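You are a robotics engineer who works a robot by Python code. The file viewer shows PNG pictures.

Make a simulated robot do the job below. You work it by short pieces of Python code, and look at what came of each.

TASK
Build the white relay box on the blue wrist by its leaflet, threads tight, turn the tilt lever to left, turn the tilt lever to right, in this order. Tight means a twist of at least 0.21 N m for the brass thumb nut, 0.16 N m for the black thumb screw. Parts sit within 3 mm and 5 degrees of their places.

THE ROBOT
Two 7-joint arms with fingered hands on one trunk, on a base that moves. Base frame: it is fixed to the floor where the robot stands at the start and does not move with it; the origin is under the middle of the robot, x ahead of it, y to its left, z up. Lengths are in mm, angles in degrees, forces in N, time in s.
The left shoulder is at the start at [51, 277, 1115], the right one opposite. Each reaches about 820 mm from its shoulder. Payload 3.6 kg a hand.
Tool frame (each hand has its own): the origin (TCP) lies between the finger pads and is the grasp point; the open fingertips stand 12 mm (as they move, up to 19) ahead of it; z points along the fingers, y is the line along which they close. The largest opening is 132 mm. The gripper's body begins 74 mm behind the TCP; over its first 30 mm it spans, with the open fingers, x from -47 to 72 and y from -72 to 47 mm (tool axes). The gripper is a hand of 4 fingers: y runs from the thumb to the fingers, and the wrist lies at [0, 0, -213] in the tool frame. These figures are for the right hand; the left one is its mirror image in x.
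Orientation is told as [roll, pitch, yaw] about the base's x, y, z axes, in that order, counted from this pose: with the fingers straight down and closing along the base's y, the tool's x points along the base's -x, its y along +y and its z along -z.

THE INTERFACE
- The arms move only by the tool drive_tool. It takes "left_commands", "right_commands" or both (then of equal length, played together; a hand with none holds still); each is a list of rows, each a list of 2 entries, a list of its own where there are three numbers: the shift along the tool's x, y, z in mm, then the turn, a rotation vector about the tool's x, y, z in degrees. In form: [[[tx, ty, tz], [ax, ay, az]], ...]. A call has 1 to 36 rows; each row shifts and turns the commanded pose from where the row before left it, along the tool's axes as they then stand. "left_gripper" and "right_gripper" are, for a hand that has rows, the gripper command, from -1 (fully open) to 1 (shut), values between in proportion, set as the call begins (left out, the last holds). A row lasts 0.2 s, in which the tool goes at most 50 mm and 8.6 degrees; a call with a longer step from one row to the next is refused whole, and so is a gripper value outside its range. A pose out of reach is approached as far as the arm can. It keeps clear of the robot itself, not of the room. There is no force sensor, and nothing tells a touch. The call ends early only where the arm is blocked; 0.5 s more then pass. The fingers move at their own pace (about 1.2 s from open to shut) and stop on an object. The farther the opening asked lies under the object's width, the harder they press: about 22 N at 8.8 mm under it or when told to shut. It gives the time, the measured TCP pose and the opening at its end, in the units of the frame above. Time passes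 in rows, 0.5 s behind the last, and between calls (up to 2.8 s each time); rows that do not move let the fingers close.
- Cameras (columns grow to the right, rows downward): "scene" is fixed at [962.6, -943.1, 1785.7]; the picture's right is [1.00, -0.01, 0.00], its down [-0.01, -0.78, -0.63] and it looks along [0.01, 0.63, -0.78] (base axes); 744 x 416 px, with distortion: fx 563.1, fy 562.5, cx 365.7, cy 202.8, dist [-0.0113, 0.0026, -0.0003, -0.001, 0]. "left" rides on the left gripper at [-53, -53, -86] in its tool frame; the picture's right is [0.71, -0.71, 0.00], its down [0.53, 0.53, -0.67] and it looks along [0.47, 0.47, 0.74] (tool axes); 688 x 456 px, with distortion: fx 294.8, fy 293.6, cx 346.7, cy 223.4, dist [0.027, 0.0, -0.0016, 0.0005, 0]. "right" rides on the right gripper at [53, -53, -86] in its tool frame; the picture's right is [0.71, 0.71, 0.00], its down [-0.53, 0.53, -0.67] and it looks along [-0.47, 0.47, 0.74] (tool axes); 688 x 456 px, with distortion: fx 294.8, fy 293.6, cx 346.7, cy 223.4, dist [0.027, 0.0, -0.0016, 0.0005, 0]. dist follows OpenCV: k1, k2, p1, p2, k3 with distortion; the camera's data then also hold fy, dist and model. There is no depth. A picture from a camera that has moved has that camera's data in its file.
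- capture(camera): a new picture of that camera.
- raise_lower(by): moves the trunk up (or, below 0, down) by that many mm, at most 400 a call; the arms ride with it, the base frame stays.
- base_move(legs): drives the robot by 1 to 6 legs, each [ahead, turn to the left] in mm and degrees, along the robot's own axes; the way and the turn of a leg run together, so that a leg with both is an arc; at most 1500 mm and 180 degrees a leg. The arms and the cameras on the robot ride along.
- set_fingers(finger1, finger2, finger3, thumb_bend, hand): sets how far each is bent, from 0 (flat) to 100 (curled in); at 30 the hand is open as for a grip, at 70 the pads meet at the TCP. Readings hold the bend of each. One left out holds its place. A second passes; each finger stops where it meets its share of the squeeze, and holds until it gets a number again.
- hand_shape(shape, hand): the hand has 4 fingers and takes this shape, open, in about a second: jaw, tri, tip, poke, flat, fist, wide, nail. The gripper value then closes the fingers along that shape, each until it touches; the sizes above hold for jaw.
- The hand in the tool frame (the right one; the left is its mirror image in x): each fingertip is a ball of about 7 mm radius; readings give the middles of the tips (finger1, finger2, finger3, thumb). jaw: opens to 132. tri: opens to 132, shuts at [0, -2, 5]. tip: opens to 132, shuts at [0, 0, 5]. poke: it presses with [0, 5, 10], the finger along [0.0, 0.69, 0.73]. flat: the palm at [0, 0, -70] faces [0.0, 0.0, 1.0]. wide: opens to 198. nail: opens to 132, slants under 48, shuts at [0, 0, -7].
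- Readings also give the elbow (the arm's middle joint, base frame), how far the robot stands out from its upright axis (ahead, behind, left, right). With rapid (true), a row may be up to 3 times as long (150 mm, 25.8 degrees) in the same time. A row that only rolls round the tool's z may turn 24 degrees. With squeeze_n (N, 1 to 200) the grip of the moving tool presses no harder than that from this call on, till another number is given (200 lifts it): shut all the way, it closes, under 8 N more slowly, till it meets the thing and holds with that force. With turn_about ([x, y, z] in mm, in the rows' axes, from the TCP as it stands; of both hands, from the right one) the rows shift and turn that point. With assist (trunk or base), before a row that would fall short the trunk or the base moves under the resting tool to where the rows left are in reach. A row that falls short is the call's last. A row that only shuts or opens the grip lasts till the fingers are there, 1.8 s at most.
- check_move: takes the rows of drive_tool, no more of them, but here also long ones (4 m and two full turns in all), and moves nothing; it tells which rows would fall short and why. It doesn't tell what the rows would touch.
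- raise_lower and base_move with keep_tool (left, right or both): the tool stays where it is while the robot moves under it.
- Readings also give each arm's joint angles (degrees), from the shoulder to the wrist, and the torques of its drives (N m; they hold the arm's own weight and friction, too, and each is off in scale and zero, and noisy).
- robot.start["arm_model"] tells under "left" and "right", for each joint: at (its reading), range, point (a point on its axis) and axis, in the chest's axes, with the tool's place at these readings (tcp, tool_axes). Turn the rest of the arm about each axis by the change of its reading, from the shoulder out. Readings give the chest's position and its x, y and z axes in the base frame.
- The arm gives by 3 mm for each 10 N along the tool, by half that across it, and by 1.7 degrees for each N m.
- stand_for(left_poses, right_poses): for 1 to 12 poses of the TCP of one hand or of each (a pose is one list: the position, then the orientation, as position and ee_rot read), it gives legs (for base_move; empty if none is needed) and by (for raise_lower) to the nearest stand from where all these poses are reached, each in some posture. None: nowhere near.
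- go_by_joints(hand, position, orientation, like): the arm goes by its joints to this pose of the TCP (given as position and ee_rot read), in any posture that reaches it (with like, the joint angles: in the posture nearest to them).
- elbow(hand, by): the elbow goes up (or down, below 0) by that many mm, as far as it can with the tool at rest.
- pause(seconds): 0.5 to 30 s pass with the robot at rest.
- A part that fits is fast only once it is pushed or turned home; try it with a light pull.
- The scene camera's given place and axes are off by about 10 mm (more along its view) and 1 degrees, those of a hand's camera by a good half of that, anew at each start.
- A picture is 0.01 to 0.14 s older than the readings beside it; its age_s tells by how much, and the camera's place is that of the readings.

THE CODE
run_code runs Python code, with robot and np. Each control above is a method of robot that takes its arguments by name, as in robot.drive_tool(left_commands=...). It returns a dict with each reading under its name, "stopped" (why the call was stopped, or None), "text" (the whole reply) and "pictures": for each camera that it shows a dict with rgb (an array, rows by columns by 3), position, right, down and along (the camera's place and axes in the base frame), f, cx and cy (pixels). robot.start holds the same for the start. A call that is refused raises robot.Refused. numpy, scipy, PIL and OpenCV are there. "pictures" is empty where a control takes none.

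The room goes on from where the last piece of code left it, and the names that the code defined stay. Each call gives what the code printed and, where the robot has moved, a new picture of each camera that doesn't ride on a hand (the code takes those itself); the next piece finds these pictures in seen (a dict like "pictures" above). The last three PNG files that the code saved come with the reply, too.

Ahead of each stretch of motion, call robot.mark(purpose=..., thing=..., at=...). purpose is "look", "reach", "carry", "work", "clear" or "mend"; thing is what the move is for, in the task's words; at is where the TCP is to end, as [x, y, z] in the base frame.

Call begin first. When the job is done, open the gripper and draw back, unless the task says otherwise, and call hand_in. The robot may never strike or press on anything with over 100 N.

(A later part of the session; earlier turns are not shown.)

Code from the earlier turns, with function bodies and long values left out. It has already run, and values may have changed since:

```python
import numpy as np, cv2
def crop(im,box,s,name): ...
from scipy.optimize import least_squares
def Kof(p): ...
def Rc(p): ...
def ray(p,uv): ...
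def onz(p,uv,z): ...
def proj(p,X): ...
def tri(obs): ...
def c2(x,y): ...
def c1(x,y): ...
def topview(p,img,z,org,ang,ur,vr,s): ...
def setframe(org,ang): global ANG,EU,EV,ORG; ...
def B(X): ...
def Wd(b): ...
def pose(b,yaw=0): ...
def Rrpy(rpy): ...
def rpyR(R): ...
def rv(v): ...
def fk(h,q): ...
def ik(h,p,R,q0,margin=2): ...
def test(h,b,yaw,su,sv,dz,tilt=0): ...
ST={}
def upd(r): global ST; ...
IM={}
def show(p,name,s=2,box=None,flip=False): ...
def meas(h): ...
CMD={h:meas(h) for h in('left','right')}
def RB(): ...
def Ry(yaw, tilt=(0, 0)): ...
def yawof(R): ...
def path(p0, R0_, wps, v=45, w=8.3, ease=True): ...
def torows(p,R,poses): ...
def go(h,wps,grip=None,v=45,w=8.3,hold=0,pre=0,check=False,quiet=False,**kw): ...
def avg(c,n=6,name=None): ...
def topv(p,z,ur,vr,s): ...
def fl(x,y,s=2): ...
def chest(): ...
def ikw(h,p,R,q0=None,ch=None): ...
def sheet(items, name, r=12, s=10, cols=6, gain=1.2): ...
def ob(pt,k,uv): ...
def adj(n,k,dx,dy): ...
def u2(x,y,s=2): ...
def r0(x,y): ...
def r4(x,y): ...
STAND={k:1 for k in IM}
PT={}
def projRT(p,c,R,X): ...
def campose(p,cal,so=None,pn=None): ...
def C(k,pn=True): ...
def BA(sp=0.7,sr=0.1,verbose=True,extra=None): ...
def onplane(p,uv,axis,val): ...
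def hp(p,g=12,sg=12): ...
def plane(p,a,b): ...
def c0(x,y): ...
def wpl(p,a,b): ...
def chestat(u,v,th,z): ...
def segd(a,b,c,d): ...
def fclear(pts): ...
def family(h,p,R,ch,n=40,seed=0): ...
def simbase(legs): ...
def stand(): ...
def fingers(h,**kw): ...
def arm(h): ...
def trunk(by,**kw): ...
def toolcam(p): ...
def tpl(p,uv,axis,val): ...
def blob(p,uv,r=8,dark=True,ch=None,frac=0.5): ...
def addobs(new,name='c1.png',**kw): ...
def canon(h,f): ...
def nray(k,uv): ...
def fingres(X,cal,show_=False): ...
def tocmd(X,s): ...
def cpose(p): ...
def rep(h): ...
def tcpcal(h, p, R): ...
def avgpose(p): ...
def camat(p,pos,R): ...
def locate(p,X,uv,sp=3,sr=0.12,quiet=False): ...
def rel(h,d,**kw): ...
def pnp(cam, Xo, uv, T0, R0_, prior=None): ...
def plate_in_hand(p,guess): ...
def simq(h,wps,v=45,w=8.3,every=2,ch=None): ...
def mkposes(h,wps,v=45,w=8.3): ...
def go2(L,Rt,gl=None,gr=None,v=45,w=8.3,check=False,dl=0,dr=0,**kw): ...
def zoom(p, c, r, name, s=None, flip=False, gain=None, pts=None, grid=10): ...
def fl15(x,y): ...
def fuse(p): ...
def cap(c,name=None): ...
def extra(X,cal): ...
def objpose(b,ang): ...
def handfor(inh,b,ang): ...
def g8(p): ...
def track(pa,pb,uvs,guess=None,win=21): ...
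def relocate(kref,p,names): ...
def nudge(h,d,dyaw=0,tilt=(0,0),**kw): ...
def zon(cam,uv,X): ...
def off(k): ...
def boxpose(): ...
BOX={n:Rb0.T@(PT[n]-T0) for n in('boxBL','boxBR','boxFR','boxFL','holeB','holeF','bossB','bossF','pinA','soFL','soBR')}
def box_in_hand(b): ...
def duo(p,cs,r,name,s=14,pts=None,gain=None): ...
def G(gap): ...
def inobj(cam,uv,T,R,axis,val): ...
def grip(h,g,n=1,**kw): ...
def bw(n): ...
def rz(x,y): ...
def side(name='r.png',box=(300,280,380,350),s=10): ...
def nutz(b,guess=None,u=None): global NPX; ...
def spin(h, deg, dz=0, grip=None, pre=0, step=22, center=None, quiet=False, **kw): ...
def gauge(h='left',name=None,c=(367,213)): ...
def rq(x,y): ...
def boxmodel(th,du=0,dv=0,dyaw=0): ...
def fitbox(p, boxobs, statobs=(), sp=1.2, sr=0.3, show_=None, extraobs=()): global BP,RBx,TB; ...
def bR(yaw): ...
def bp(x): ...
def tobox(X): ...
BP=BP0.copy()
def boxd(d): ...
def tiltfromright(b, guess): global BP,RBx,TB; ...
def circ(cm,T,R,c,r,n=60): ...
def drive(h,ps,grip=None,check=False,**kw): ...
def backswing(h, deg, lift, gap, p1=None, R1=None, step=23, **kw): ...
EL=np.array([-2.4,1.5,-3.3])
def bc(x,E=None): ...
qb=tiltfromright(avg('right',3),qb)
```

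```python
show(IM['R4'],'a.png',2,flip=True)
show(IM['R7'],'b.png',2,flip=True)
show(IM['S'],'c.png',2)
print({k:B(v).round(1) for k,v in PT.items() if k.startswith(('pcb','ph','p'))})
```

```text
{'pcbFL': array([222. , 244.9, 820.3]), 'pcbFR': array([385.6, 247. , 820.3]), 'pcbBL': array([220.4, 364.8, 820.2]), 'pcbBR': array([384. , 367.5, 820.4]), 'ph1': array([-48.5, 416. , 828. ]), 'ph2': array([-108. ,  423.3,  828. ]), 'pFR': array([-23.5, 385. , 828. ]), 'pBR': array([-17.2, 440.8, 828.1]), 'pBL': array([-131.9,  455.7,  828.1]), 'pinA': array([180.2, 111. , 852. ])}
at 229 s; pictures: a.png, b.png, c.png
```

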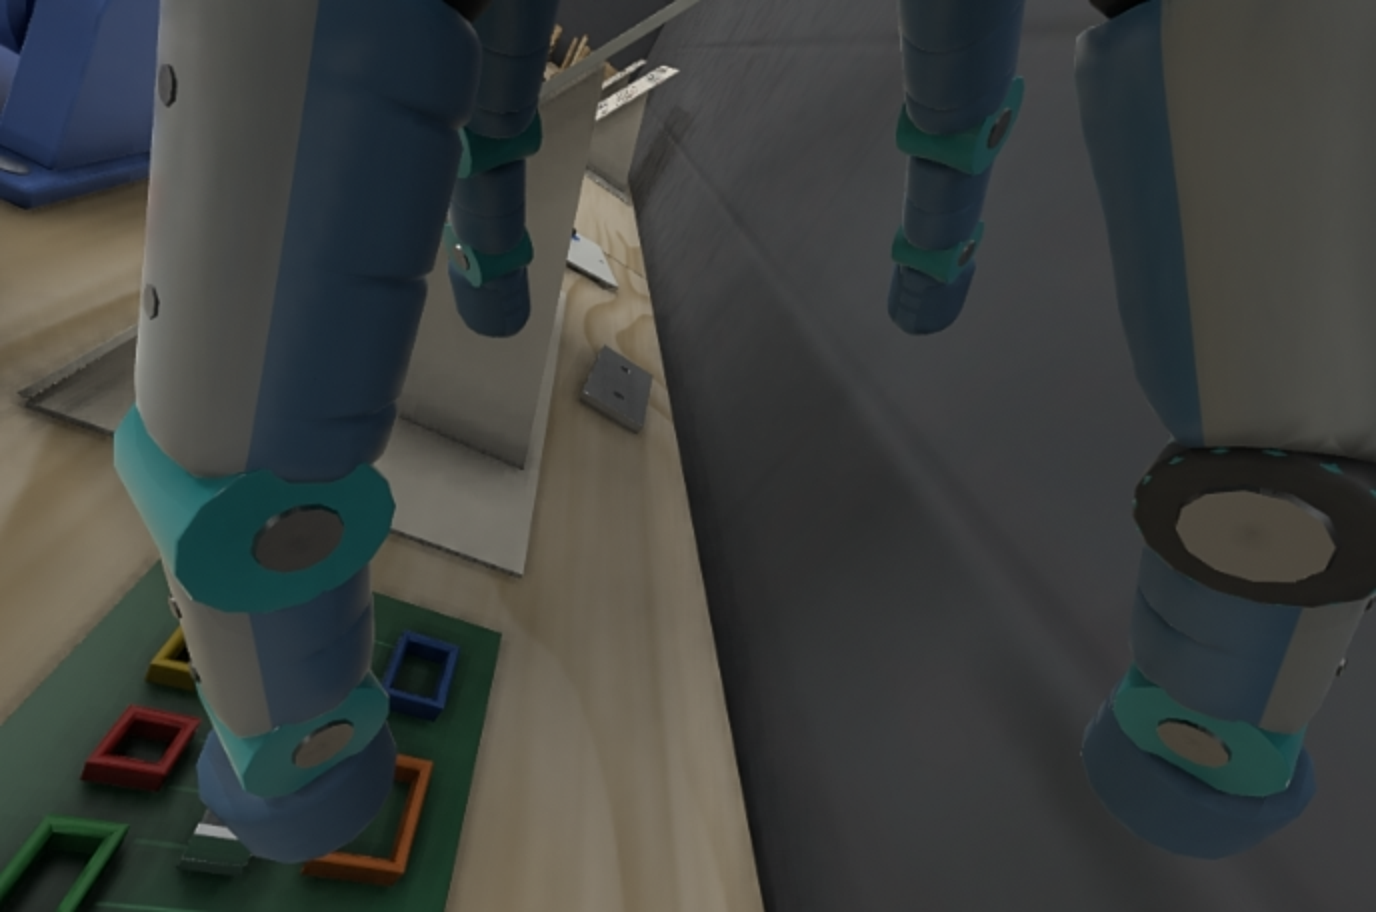

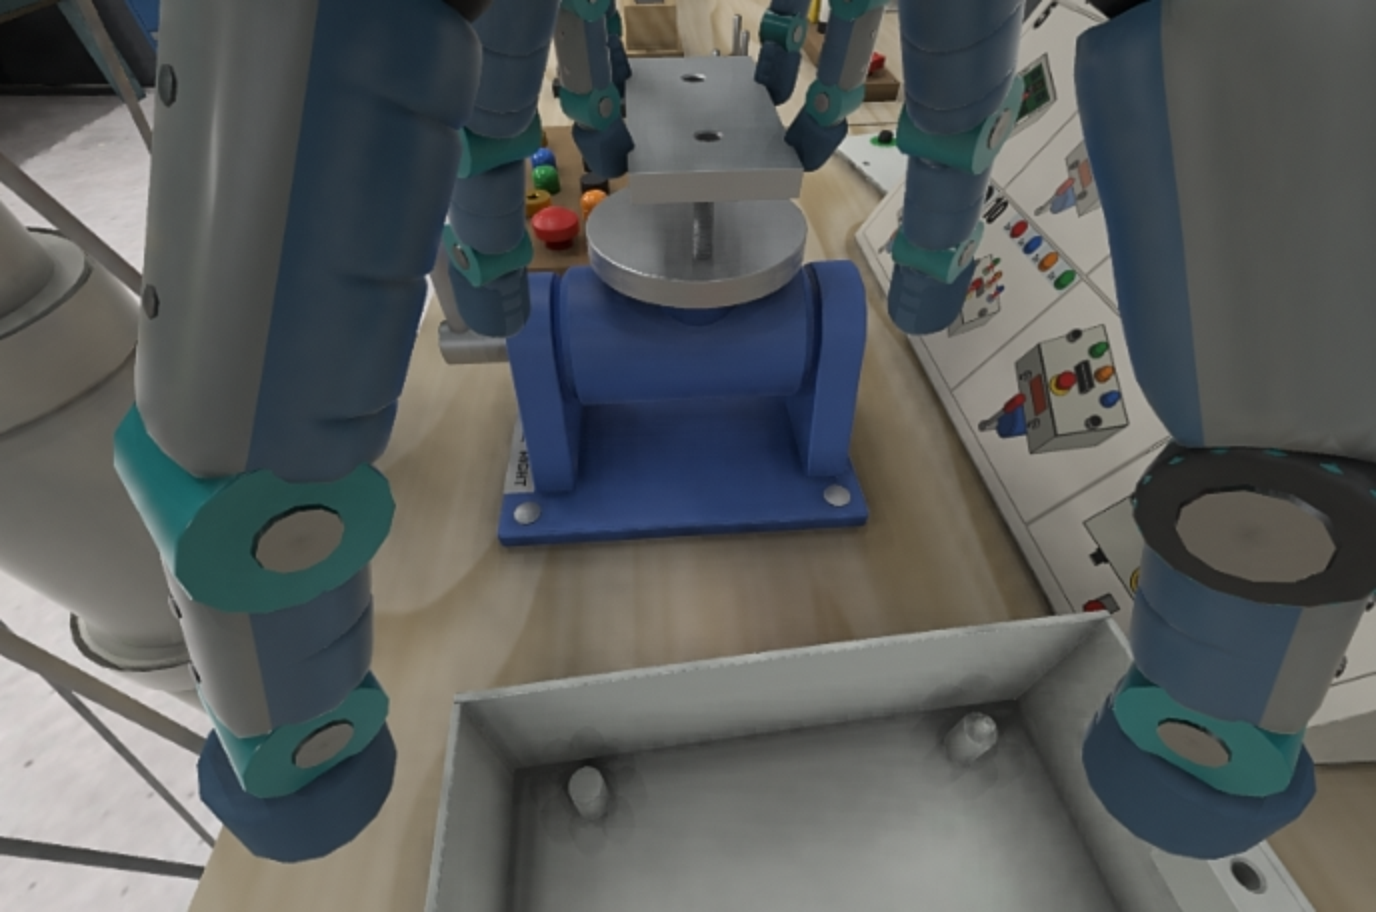

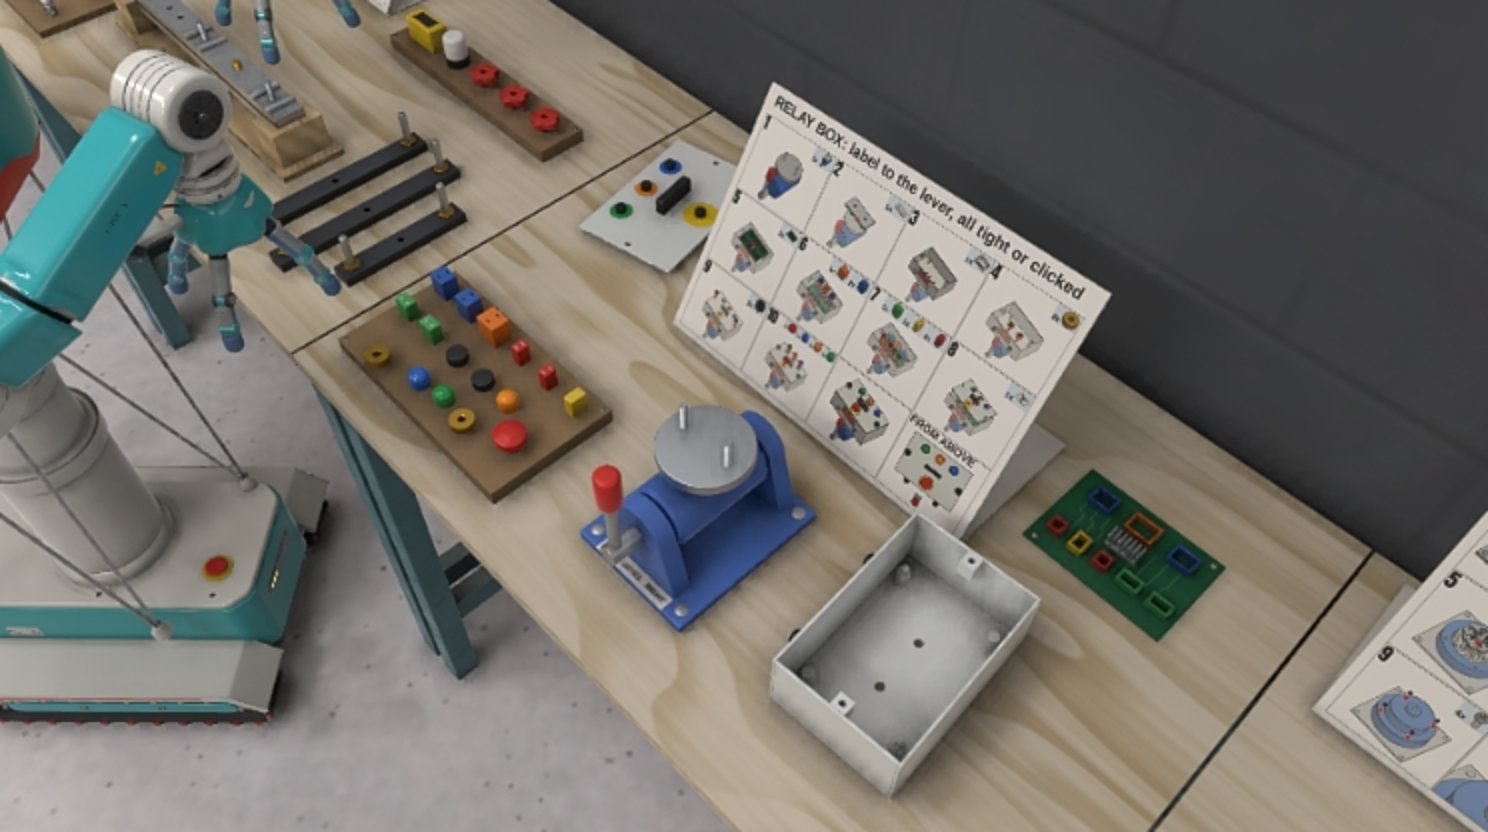

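```python
show(IM['R3']['rgb']*1.5,'a.png',2,flip=True)
show(IM['S'],'c.png',8,(500,225,625,330))
show(IM['R1']['rgb']*1.3,'b.png',2,flip=True)
```

```text
at 229 s; pictures: a.png, c.png, b.png
```

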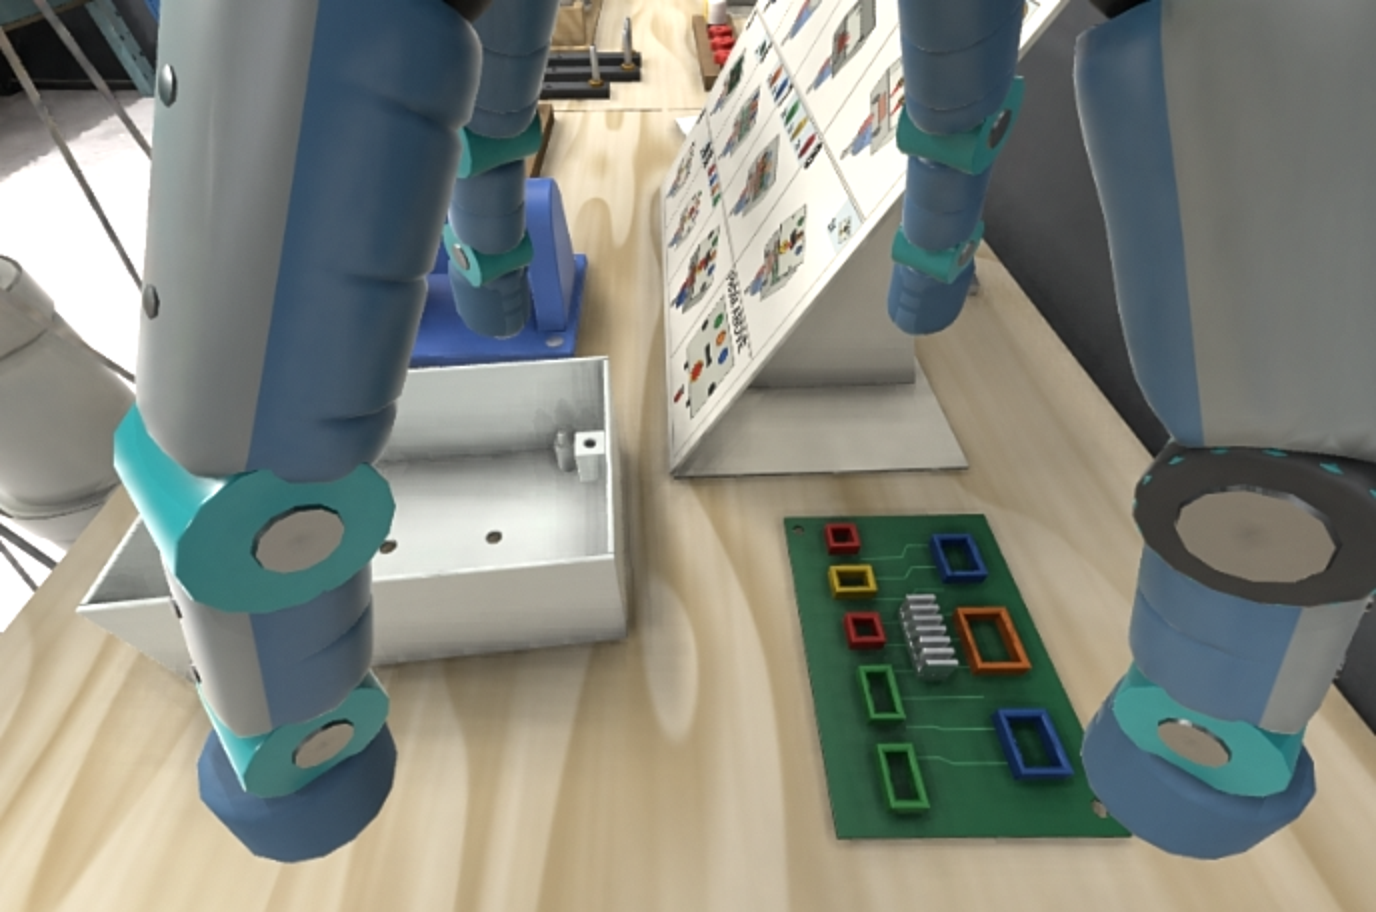

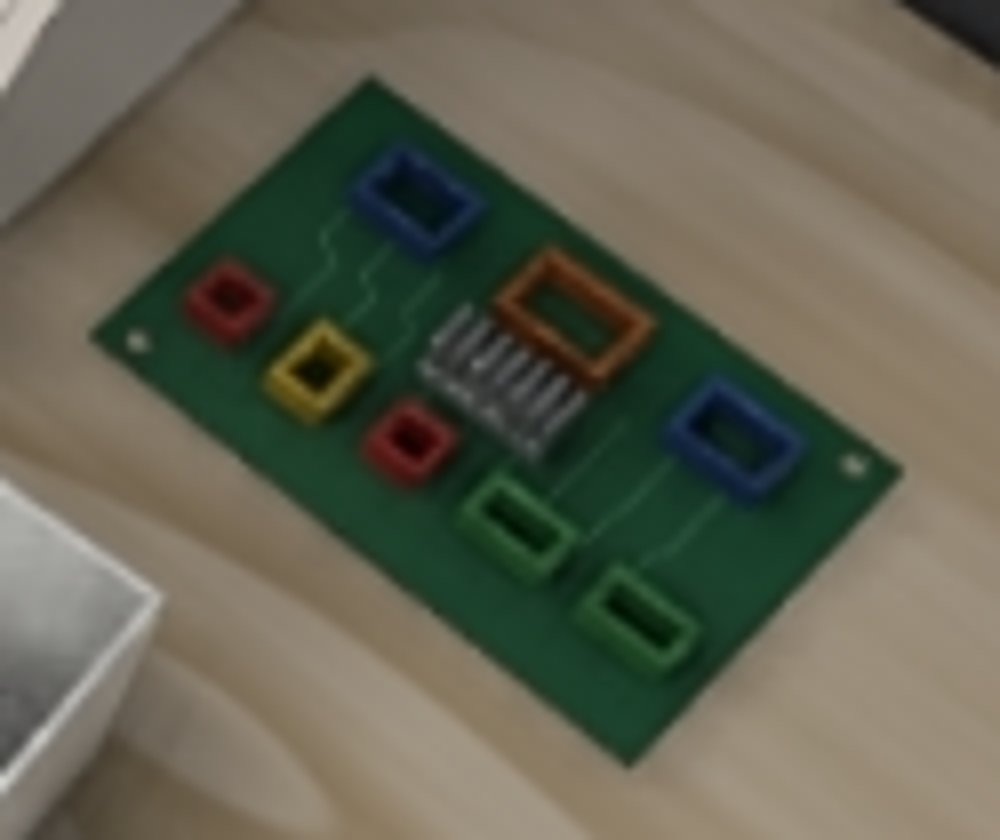

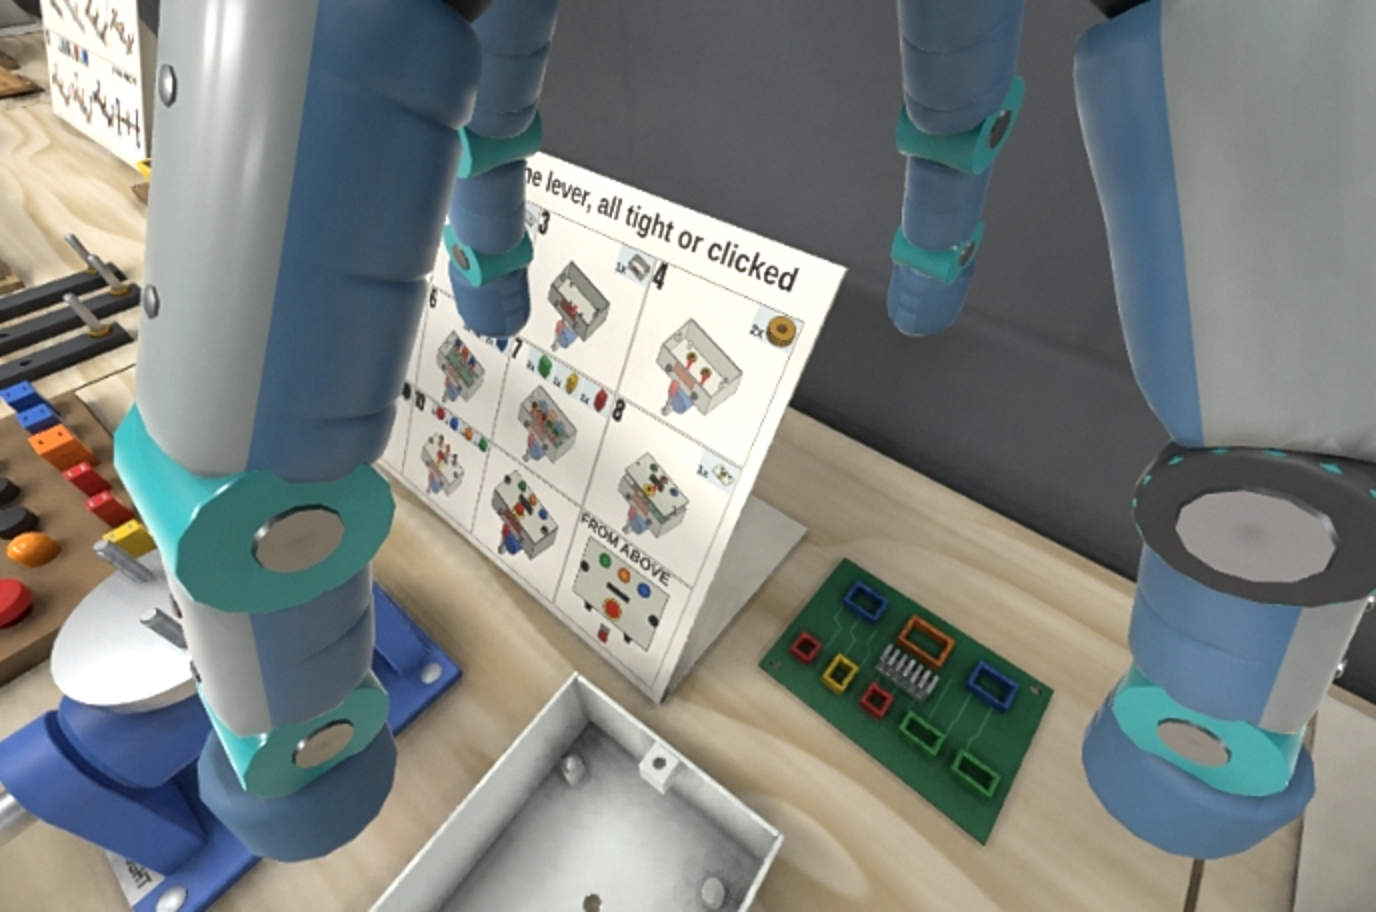

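```python
zoom(IM['R3'],fl(930,635,2),40,'a.png',s=10,gain=2.2)
zoom(IM['R1'],fl(910,665,2),30,'b.png',s=13,gain=2.2)
```

```text
a.png px = (182,98) + xy/10
b.png px = (202,93) + xy/13
at 229 s; pictures: a.png, b.png
```

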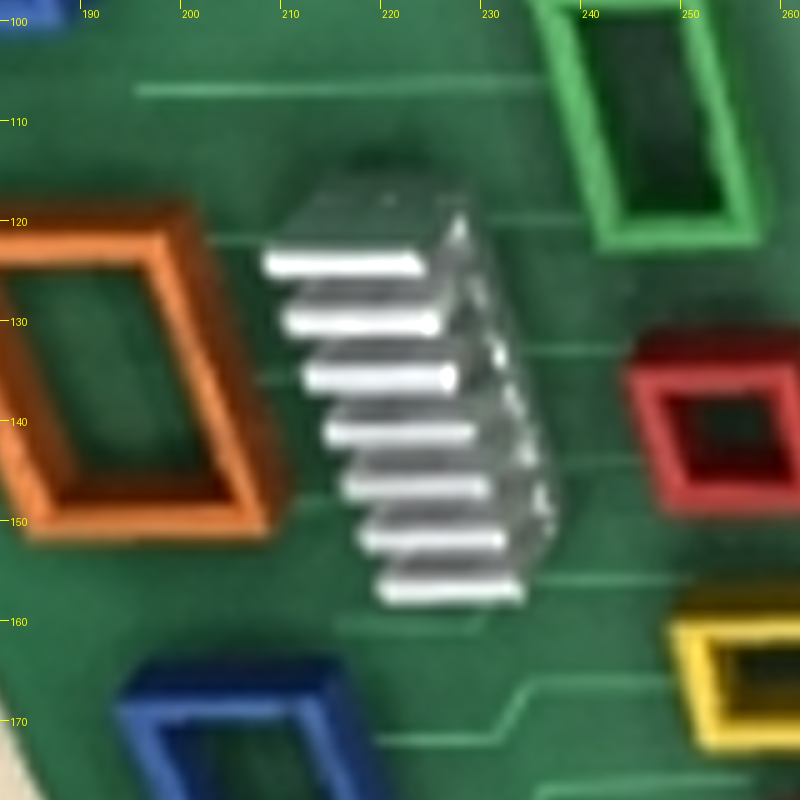

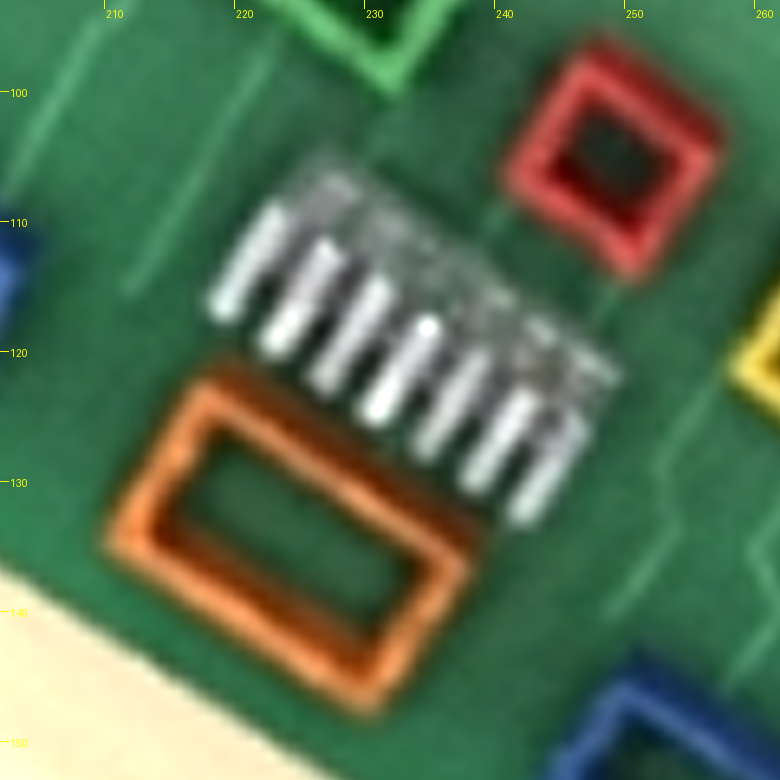

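```python
f3=lambda x,y:(182+x/10,98+y/10);f1=lambda x,y:(202+x/13,93+y/13)
c3,c1=C('R3'),C('R1')
for nm,a_,b_ in [('right fin back',(263,264),(216,318)),('right fin front',(425,264),(280,205)),('left fin back',(376,590),(517,523)),('left fin front',(524,590),(580,415)),
 ('orange FR',(168,232),(205,380)),('orange FL',(272,540),(472,568)),('orange BL',(28,542),(370,715)),('red BR',(625,362),(500,178)),('red BL',(665,516),(637,283))]:
    X,e=tri([(c3,f3(*a_)),(c1,f1(*b_))]);print(nm,B(X).round(1),e)
print('base corners',B(onz(c3,f3(325,170),820.4)).round(1),B(onz(c3,f3(470,170),820.4)).round(1))
for nm,uv in [('holeFL',fl(797,528)),('holeBR',fl(1100,808))]:
    print(nm,B(onz(c3,blob(IM['R3'],uv,r=6,dark=False,ch=(1,-0.5,0)),820.4)).round(1))
```

```text
right fin back [319.7 311.4 840.3] [0.1, 0.1]
right fin front [320.1 296.1 840.9] [0.1, 0.1]
left fin back [286.  311.1 839.9] [0.1, 0.1]
left fin front [286.9 295.5 841.3] [0.3, 0.3]
orange FR [318.2 324.6 829.5] [0.3, 0.3]
orange FL [286.9 324.1 831.1] [0.2, 0.2]
orange BL [286.8 348.4 831.2] [0.2, 0.2]
red BR [305.3 284.3 829.6] [0.1, 0.1]
red BL [289.4 283.8 831. ] [0.2, 0.2]
base corners [320.7 311.7 820.4] [320.7 297.7 820.4]
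holeFL [232.  252.6 820.4]
holeBR [374.2 359.1 820.4]
at 229 s; pictures: none, as the robot has not moved
```

```python
show(IM['L13']['rgb']*1.3,'a.png',2,flip=True)
show(IM['L19']['rgb']*1.3,'b.png',2,flip=True)
show(IM['L11']['rgb']*1.3,'c.png',2,flip=True)
```

```text
at 229 s; pictures: a.png, b.png, c.png
```

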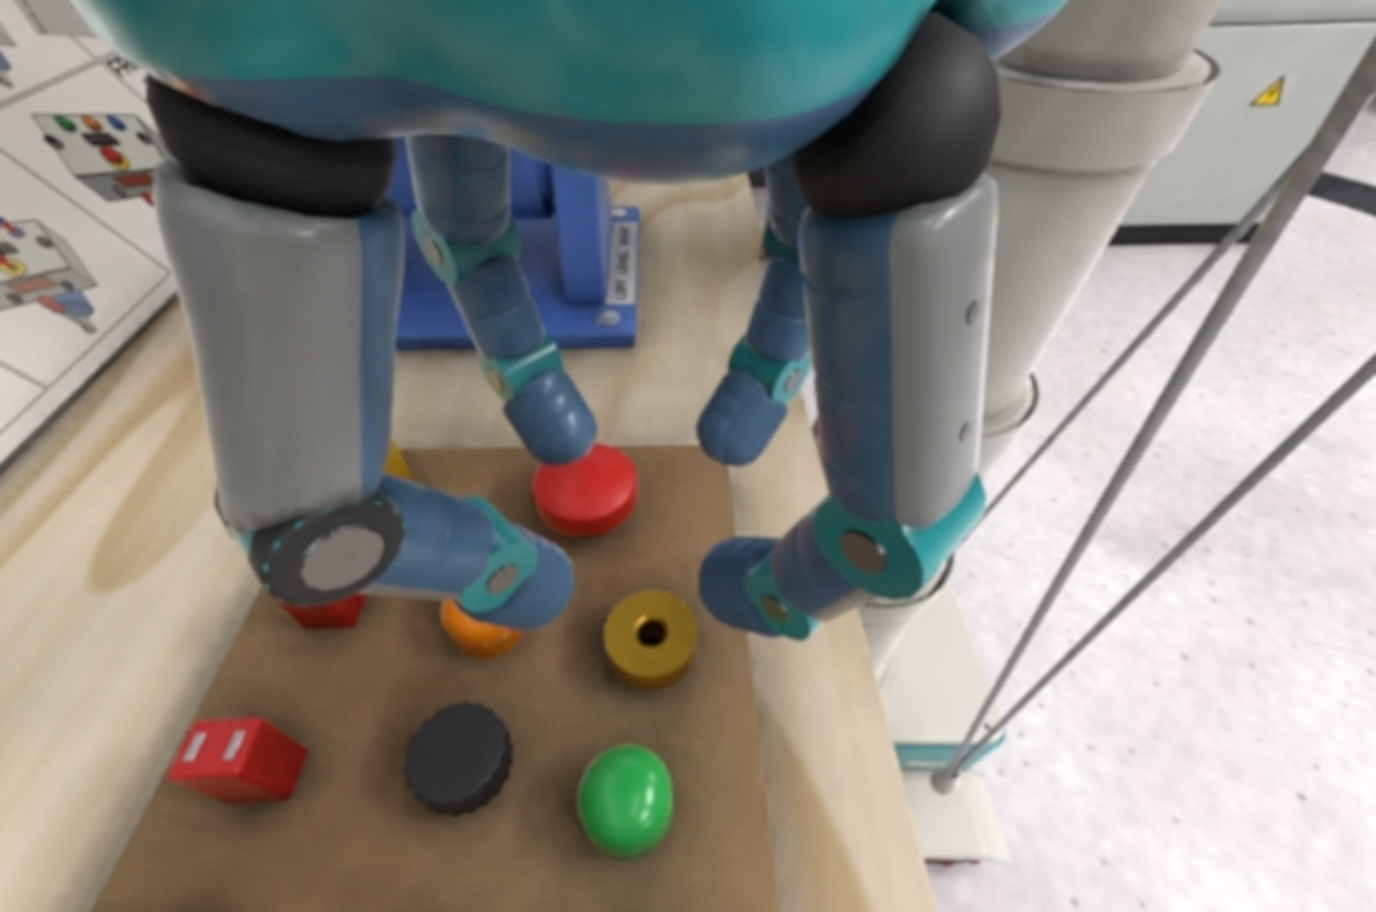

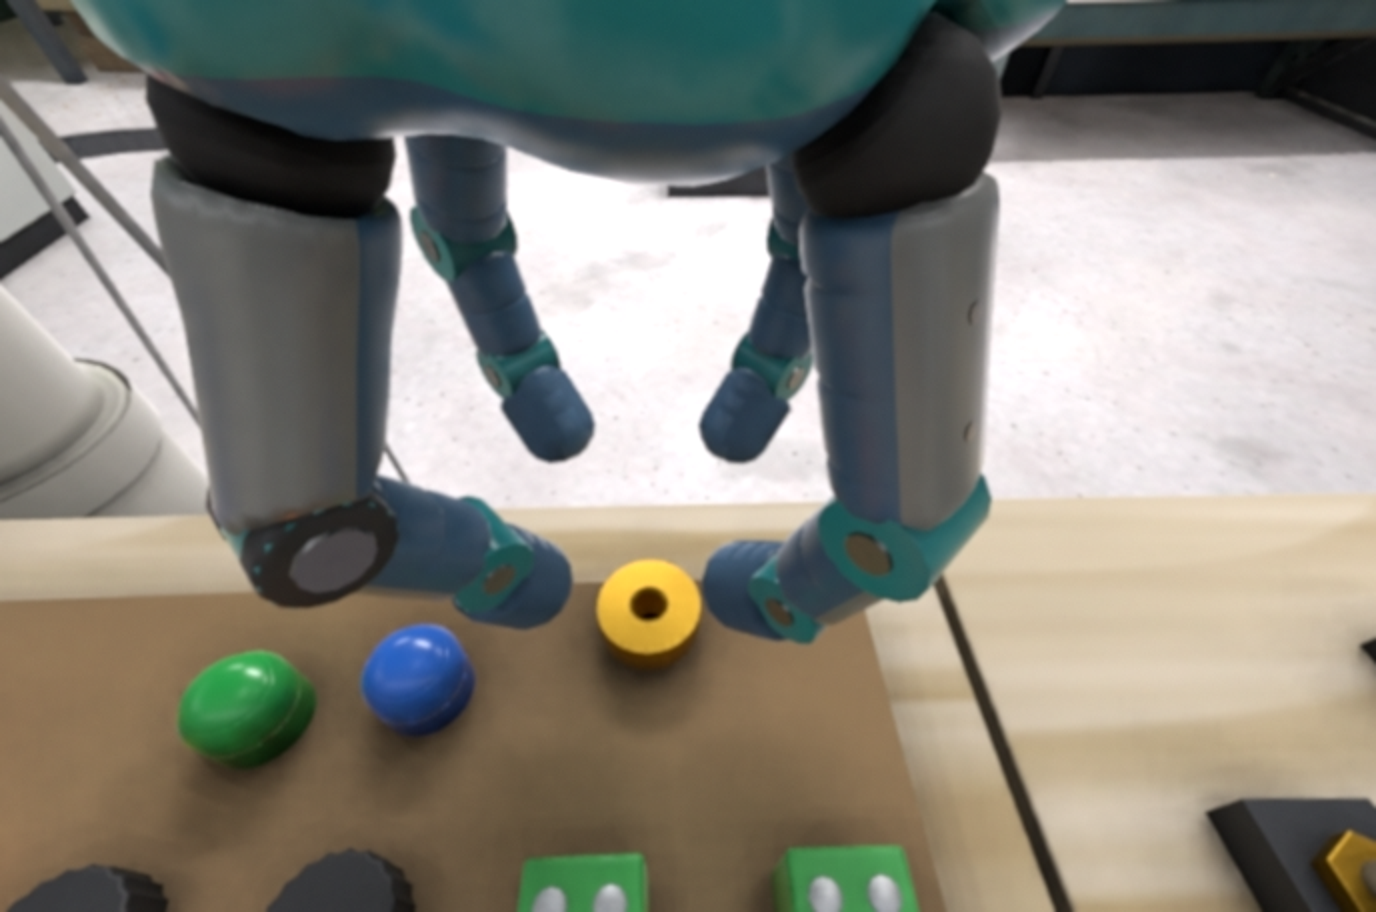

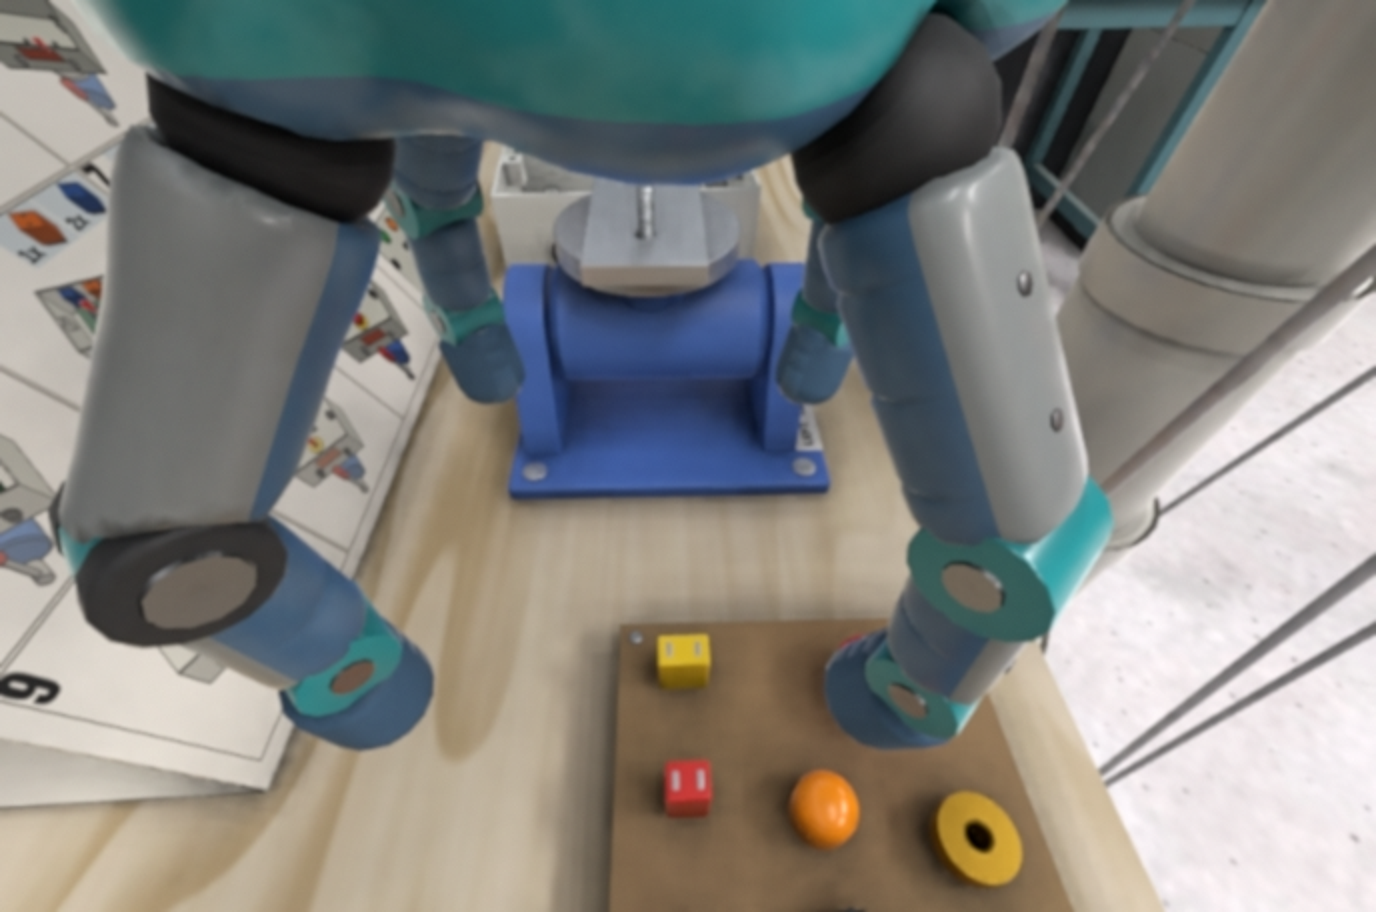

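```python
Lw=[(bp([-30,0.2,-40])-EL,bR(-131.5),18),(bp([-30,0.2,-5])-EL,bR(-131.5),35),((-35,14,1075),-120),((-150,30,1125),-60),((-290,30,1130),0)]
Rw=[((250,70,1110),25),((300,220,1075),0),((304.8,303.5,1046),0.9)]
simq('left',Lw,w=15,every=2);simq('right',Rw,every=2)
c_,Cm_=chest()
for dz in (-160,):
    print(ikw('right',Wd((303,303.5,843)),Ry(0.9),ch=(c_+[0,0,dz],Cm_))[:2])
```

```text
1 [ -24.   12. 1001.] [ 103.   20. -114.  108.  -88.   49. -116.] 0.0 [-226.   34. 1410.] 338
3 [ -35.   14. 1075.] [ 110.   30. -110.  116.  -81.   51. -111.] 0.0 [-264.   21. 1464.] 372
5 [ -93.   22. 1100.] [ 114.   41. -114.  123.  -79.   50.  -88.] 0.0 [-318.    1. 1493.] 378
7 [-150.   30. 1125.] [ 118.   52. -119.  127.  -76.   50.  -68.] 0.0 [-371.  -30. 1516.] 386
9 [-220.   30. 1128.] [ 120.   64. -127.  130.  -77.   50.  -48.] 0.0 [-424.  -68. 1521.] 386
11 [-290.   30. 1130.] [ 123.   75. -135.  130.  -77.   52.  -31.] 0.0 [-472. -114. 1516.] 391
1 [ 210.   33. 1110.] [ 64.  55. -59. 128.  84. -96. -45.] 0.0 [ 492.  -27. 1296.] 386
3 [ 250.   70. 1110.] [ 62.  60. -57. 121.  84. -95. -43.] 0.0 [ 515.  -45. 1303.] 362
5 [ 275.  145. 1092.] [ 63.  57. -58. 103.  82. -93. -45.] 0.0 [ 502.  -35. 1296.] 306
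7 [ 300.  220. 1075.] [ 65.  50. -59.  81.  80. -91. -48.] 0.0 [ 472.  -13. 1290.] 262
9 [ 305.  304. 1046.] [ 72.  34. -62.  43.  78. -86. -69.] 0.0 [ 384.   27. 1287.] 217
(array([ 69.45,  29.88, -61.98,  36.99,  76.05, -81.42, -72.02]), np.float64(0.025410478164200844))
at 229 s; pictures: none, as the robot has not moved
```

```python
print([ (j['range']) for j in robot.start['arm_model']['left']['joints']] if 'joints' in robot.start['arm_model']['left'] else robot.start['arm_model']['left'].keys())
robot.mark(purpose='clear',thing='brass thumb nut',at=[float(x) for x in Wd(bp([-30,0.2,5])-EL)])
r=go('left',[(bp([-30,0.2,-45])-EL,None,12),(bp([-30,0.2,5])-EL,None,30)],grip=G(41),pre=1)
p=avg('left',4,'L31');show(p['rgb']*1.3,'a.png',2);print(ST['left_bend'])
qb=tiltfromright(avg('right',3,'Rn5'),qb)
```

```text
dict_keys(['at', 'range', 'point', 'axis', 'slides', 'tcp', 'tool_axes'])
left joints allow a turn about the tool's z of: [50.0, -200.0]
left B [ -22.63   11.73 1041.76] yaw -130.0 err [-0.89 -0.17 -4.58] rot [-0.01 -0.03 -0.03] read [-0.8  0.3 -4. ] gap 41.8 q [ 107.   23. -110.  111.  -83.   53. -119.]
[58.0, 58.0, 57.0, 57.0]
boss px [334.19 246.32] tilt [2.3] res [-4.12  0.1 ]
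at 232 s; pictures: scene, a.png
```

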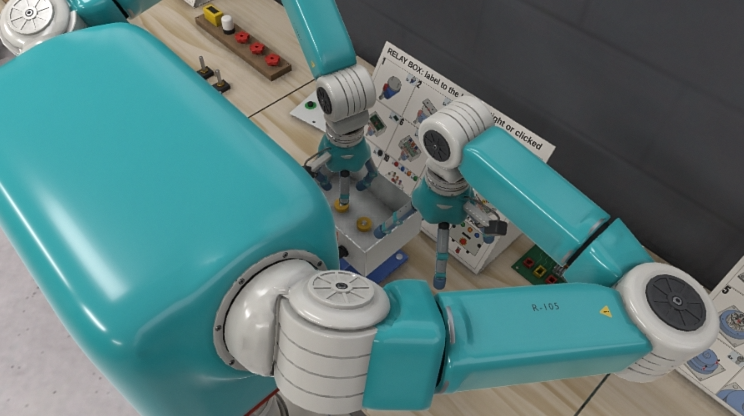

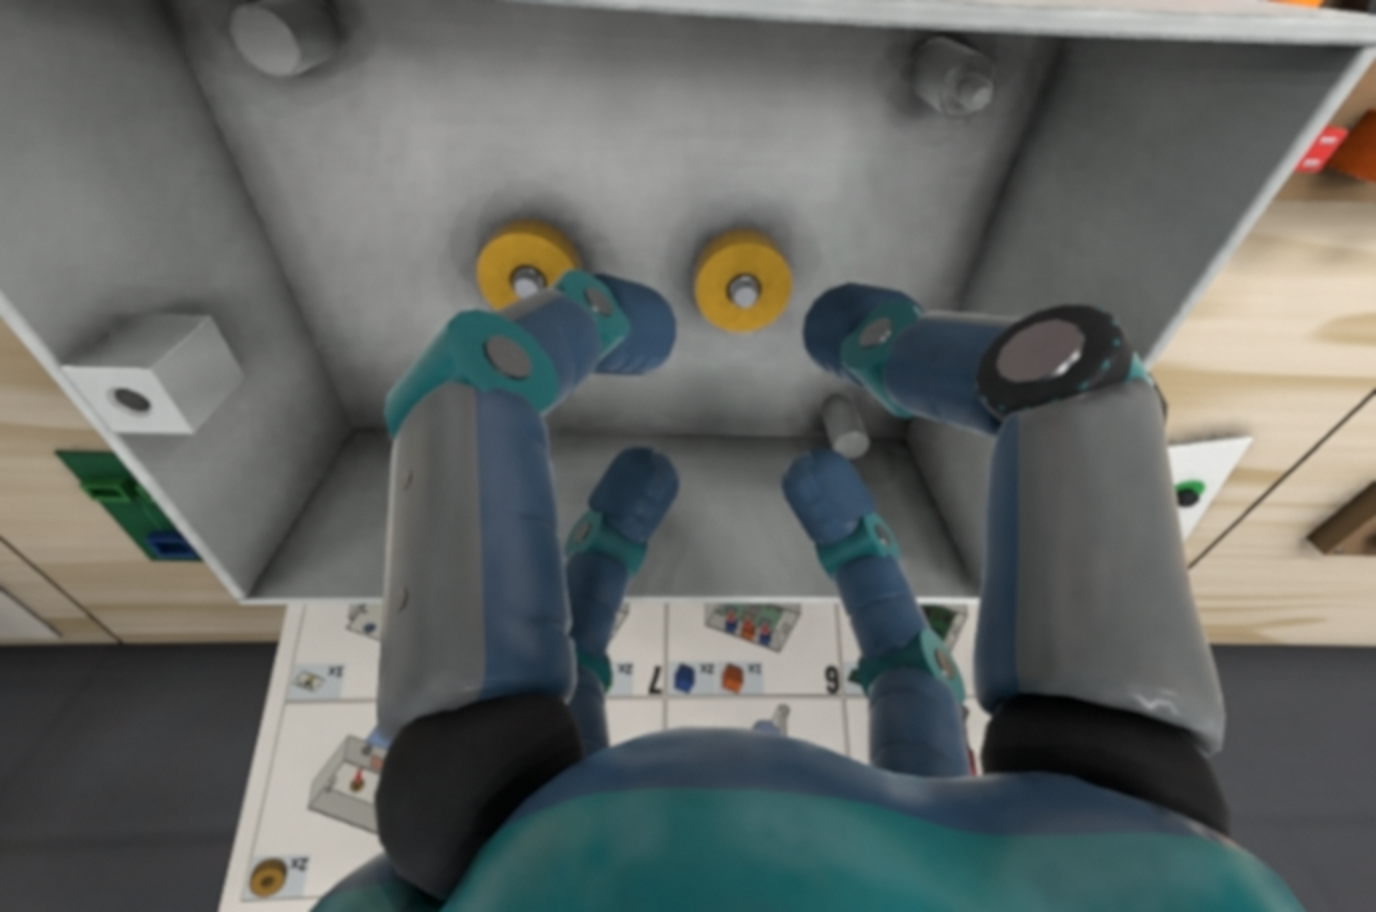

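```python
print(np.array(robot.start['arm_model']['left']['range']).tolist())
p=IM['L31'];BPS=np.array([0.3,1,1,1.5])
obs=[('pinA',u2(970,94)),('bossF',u2(132,400)),('soFL',u2(266,36)),('soBR',u2(850,443)),('boxFR',u2(242,603)),([-30,0.2,-54],u2(744,294))]
pos,R=fitbox(p,obs,sp=1.5,sr=0.2,show_='a.png')
b=IM['Rn5'];show(b['rgb']*1.3,'b.png',4,(200,120,470,400),flip=True)
print(B(pos),BP)
```

```text
[[-66.0, 170.0], [-23.0, 147.0], [-147.0, 147.0], [2.0, 144.0], [-164.0, 164.0], [-115.0, 115.0], [-172.0, 172.0]]
box tilt,du,dv,dyaw [ 0.1   0.3  -0.46  0.43] hand shift [-0.22  1.35  1.87] [0.11 0.34 0.01] res [ 2.6  0.1  0.5 -0.4 -0.7  5.2  0.   0.3 -0.7 -0.4 -0.8 -1.3]
[ -22.84   13.08 1043.63] [ 0.1   0.3  -0.46  0.43]
at 232 s; pictures: a.png, b.png
```

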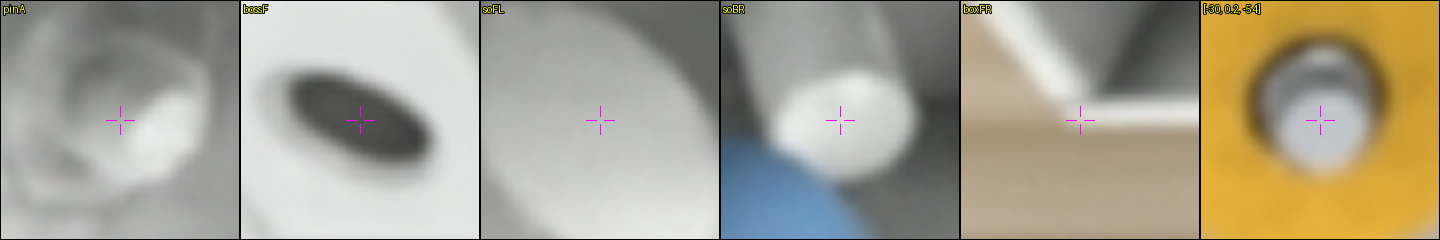

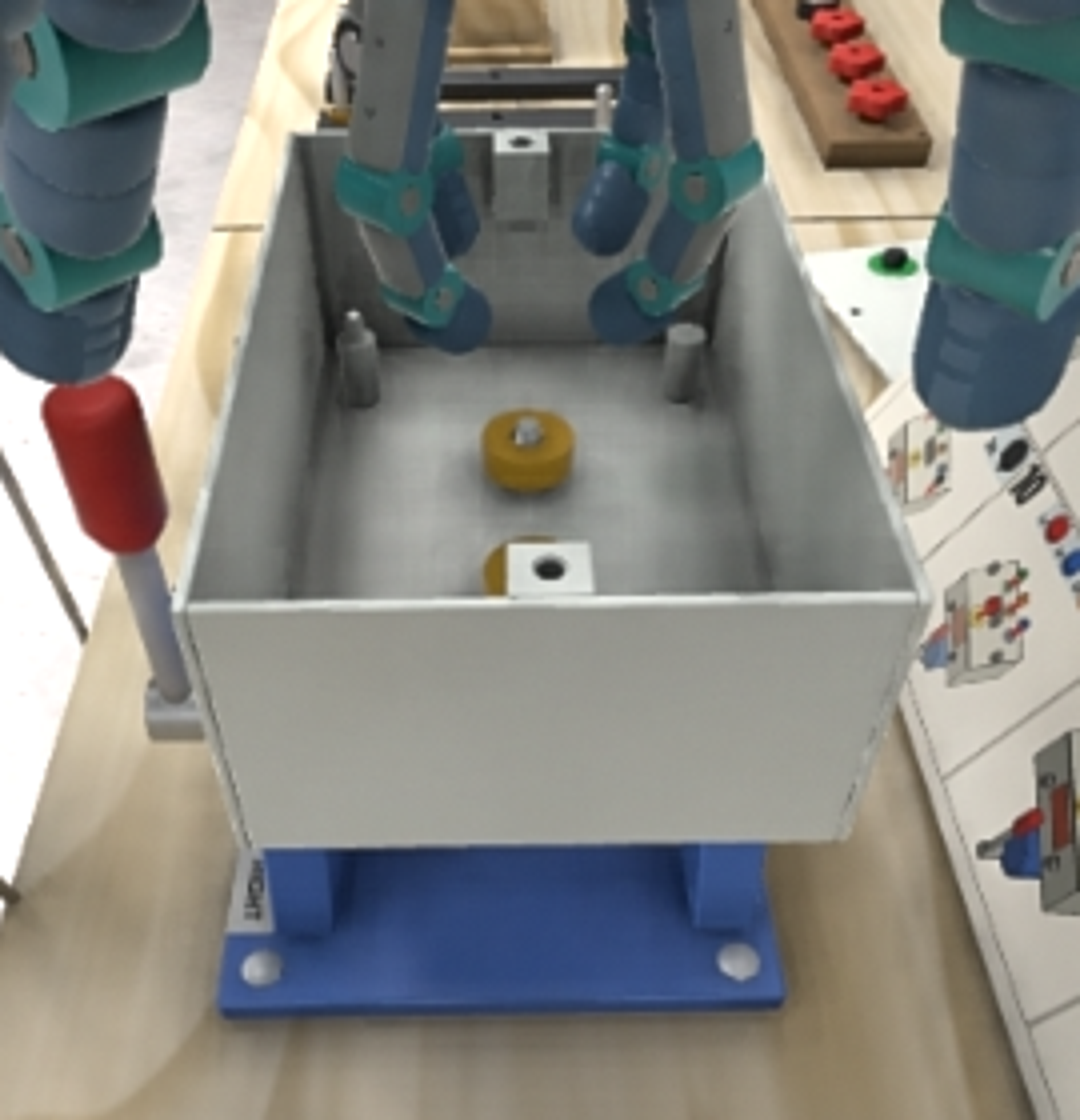

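```python
b=IM['Rn5'];fz=lambda x,y:(469-((x+.5)/4-.5),399-((y+.5)/4-.5))
robs=[('bossF',blob(b,fz(549,568),r=7)),('bossB',blob(b,fz(521,142),r=5)),('boxFL',fz(173,602)),('boxFR',fz(931,592)),('boxBL',fz(288,131)),('pinA',fz(354,314)),('soBR',fz(686,331)),([-30,0.2,-54],fz(528,426))]
rst=[('wbFR',fz(261,968)),('wbBR',fz(739,961))]
sheet([(str(n),b,q) for n,q in robs+rst],'a.png',r=12,s=10,cols=5)
def full(p,obs,st):
    p0,R0_=avgpose(p);Xb=np.array([BOX[n] if isinstance(n,str) else n for n,_ in obs]);ub=np.array([q for _,q in obs],float)
    Xs=np.array([PT[n] for n,_ in st]).reshape(-1,3);us=np.array([q for _,q in st],float).reshape(-1,2);T0,R00=boxmodel(0,0,0,0)
    def f(x):
        c,R=tcpcal(p['cam'],p0+x[:3],rv(np.radians(x[3:6]))@R0_);T=T0+R00@x[6:9];Rb=R00@rv(np.radians(x[9:]))
        return np.r_[(projRT(p,c,R,np.r_[T+Xb@Rb.T,Xs])-np.r_[ub,us]).ravel()/0.5,x[:3]/1.0,x[3:6]/0.2]
    s=least_squares(f,np.zeros(12));print('box shift',s.x[6:9],'rot',s.x[9:],'hand',s.x[:6],'res',(s.fun[:-6]/2).round(1))
full(b,robs,rst);full(IM['L31'],obs,[])
```

```text
box shift [-1.25 -0.4   0.3 ] rot [ 0.04 -0.49 -0.15] hand [ 0.04  0.54 -0.07  0.11 -0.02 -0.02] res [-0.1  1.7  0.  -0.2  0.1 -0.9  0.  -0.7 -0.   0.2 -0.6 -0.4 -0.1 -0.2  0.7  0.6 -0.3 -0.   0.1  0.1]
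box shift [-0.33 -2.04 -2.46] rot [ 0.2  -1.19 -0.08] hand [ 0.  0.  0. -0.  0.  0.] res [ 2.4  0.3  0.5 -1.1 -0.3  2.9 -1.1 -1.1 -1.8  0.1 -0.7 -2.2]
at 232 s; pictures: a.png
```

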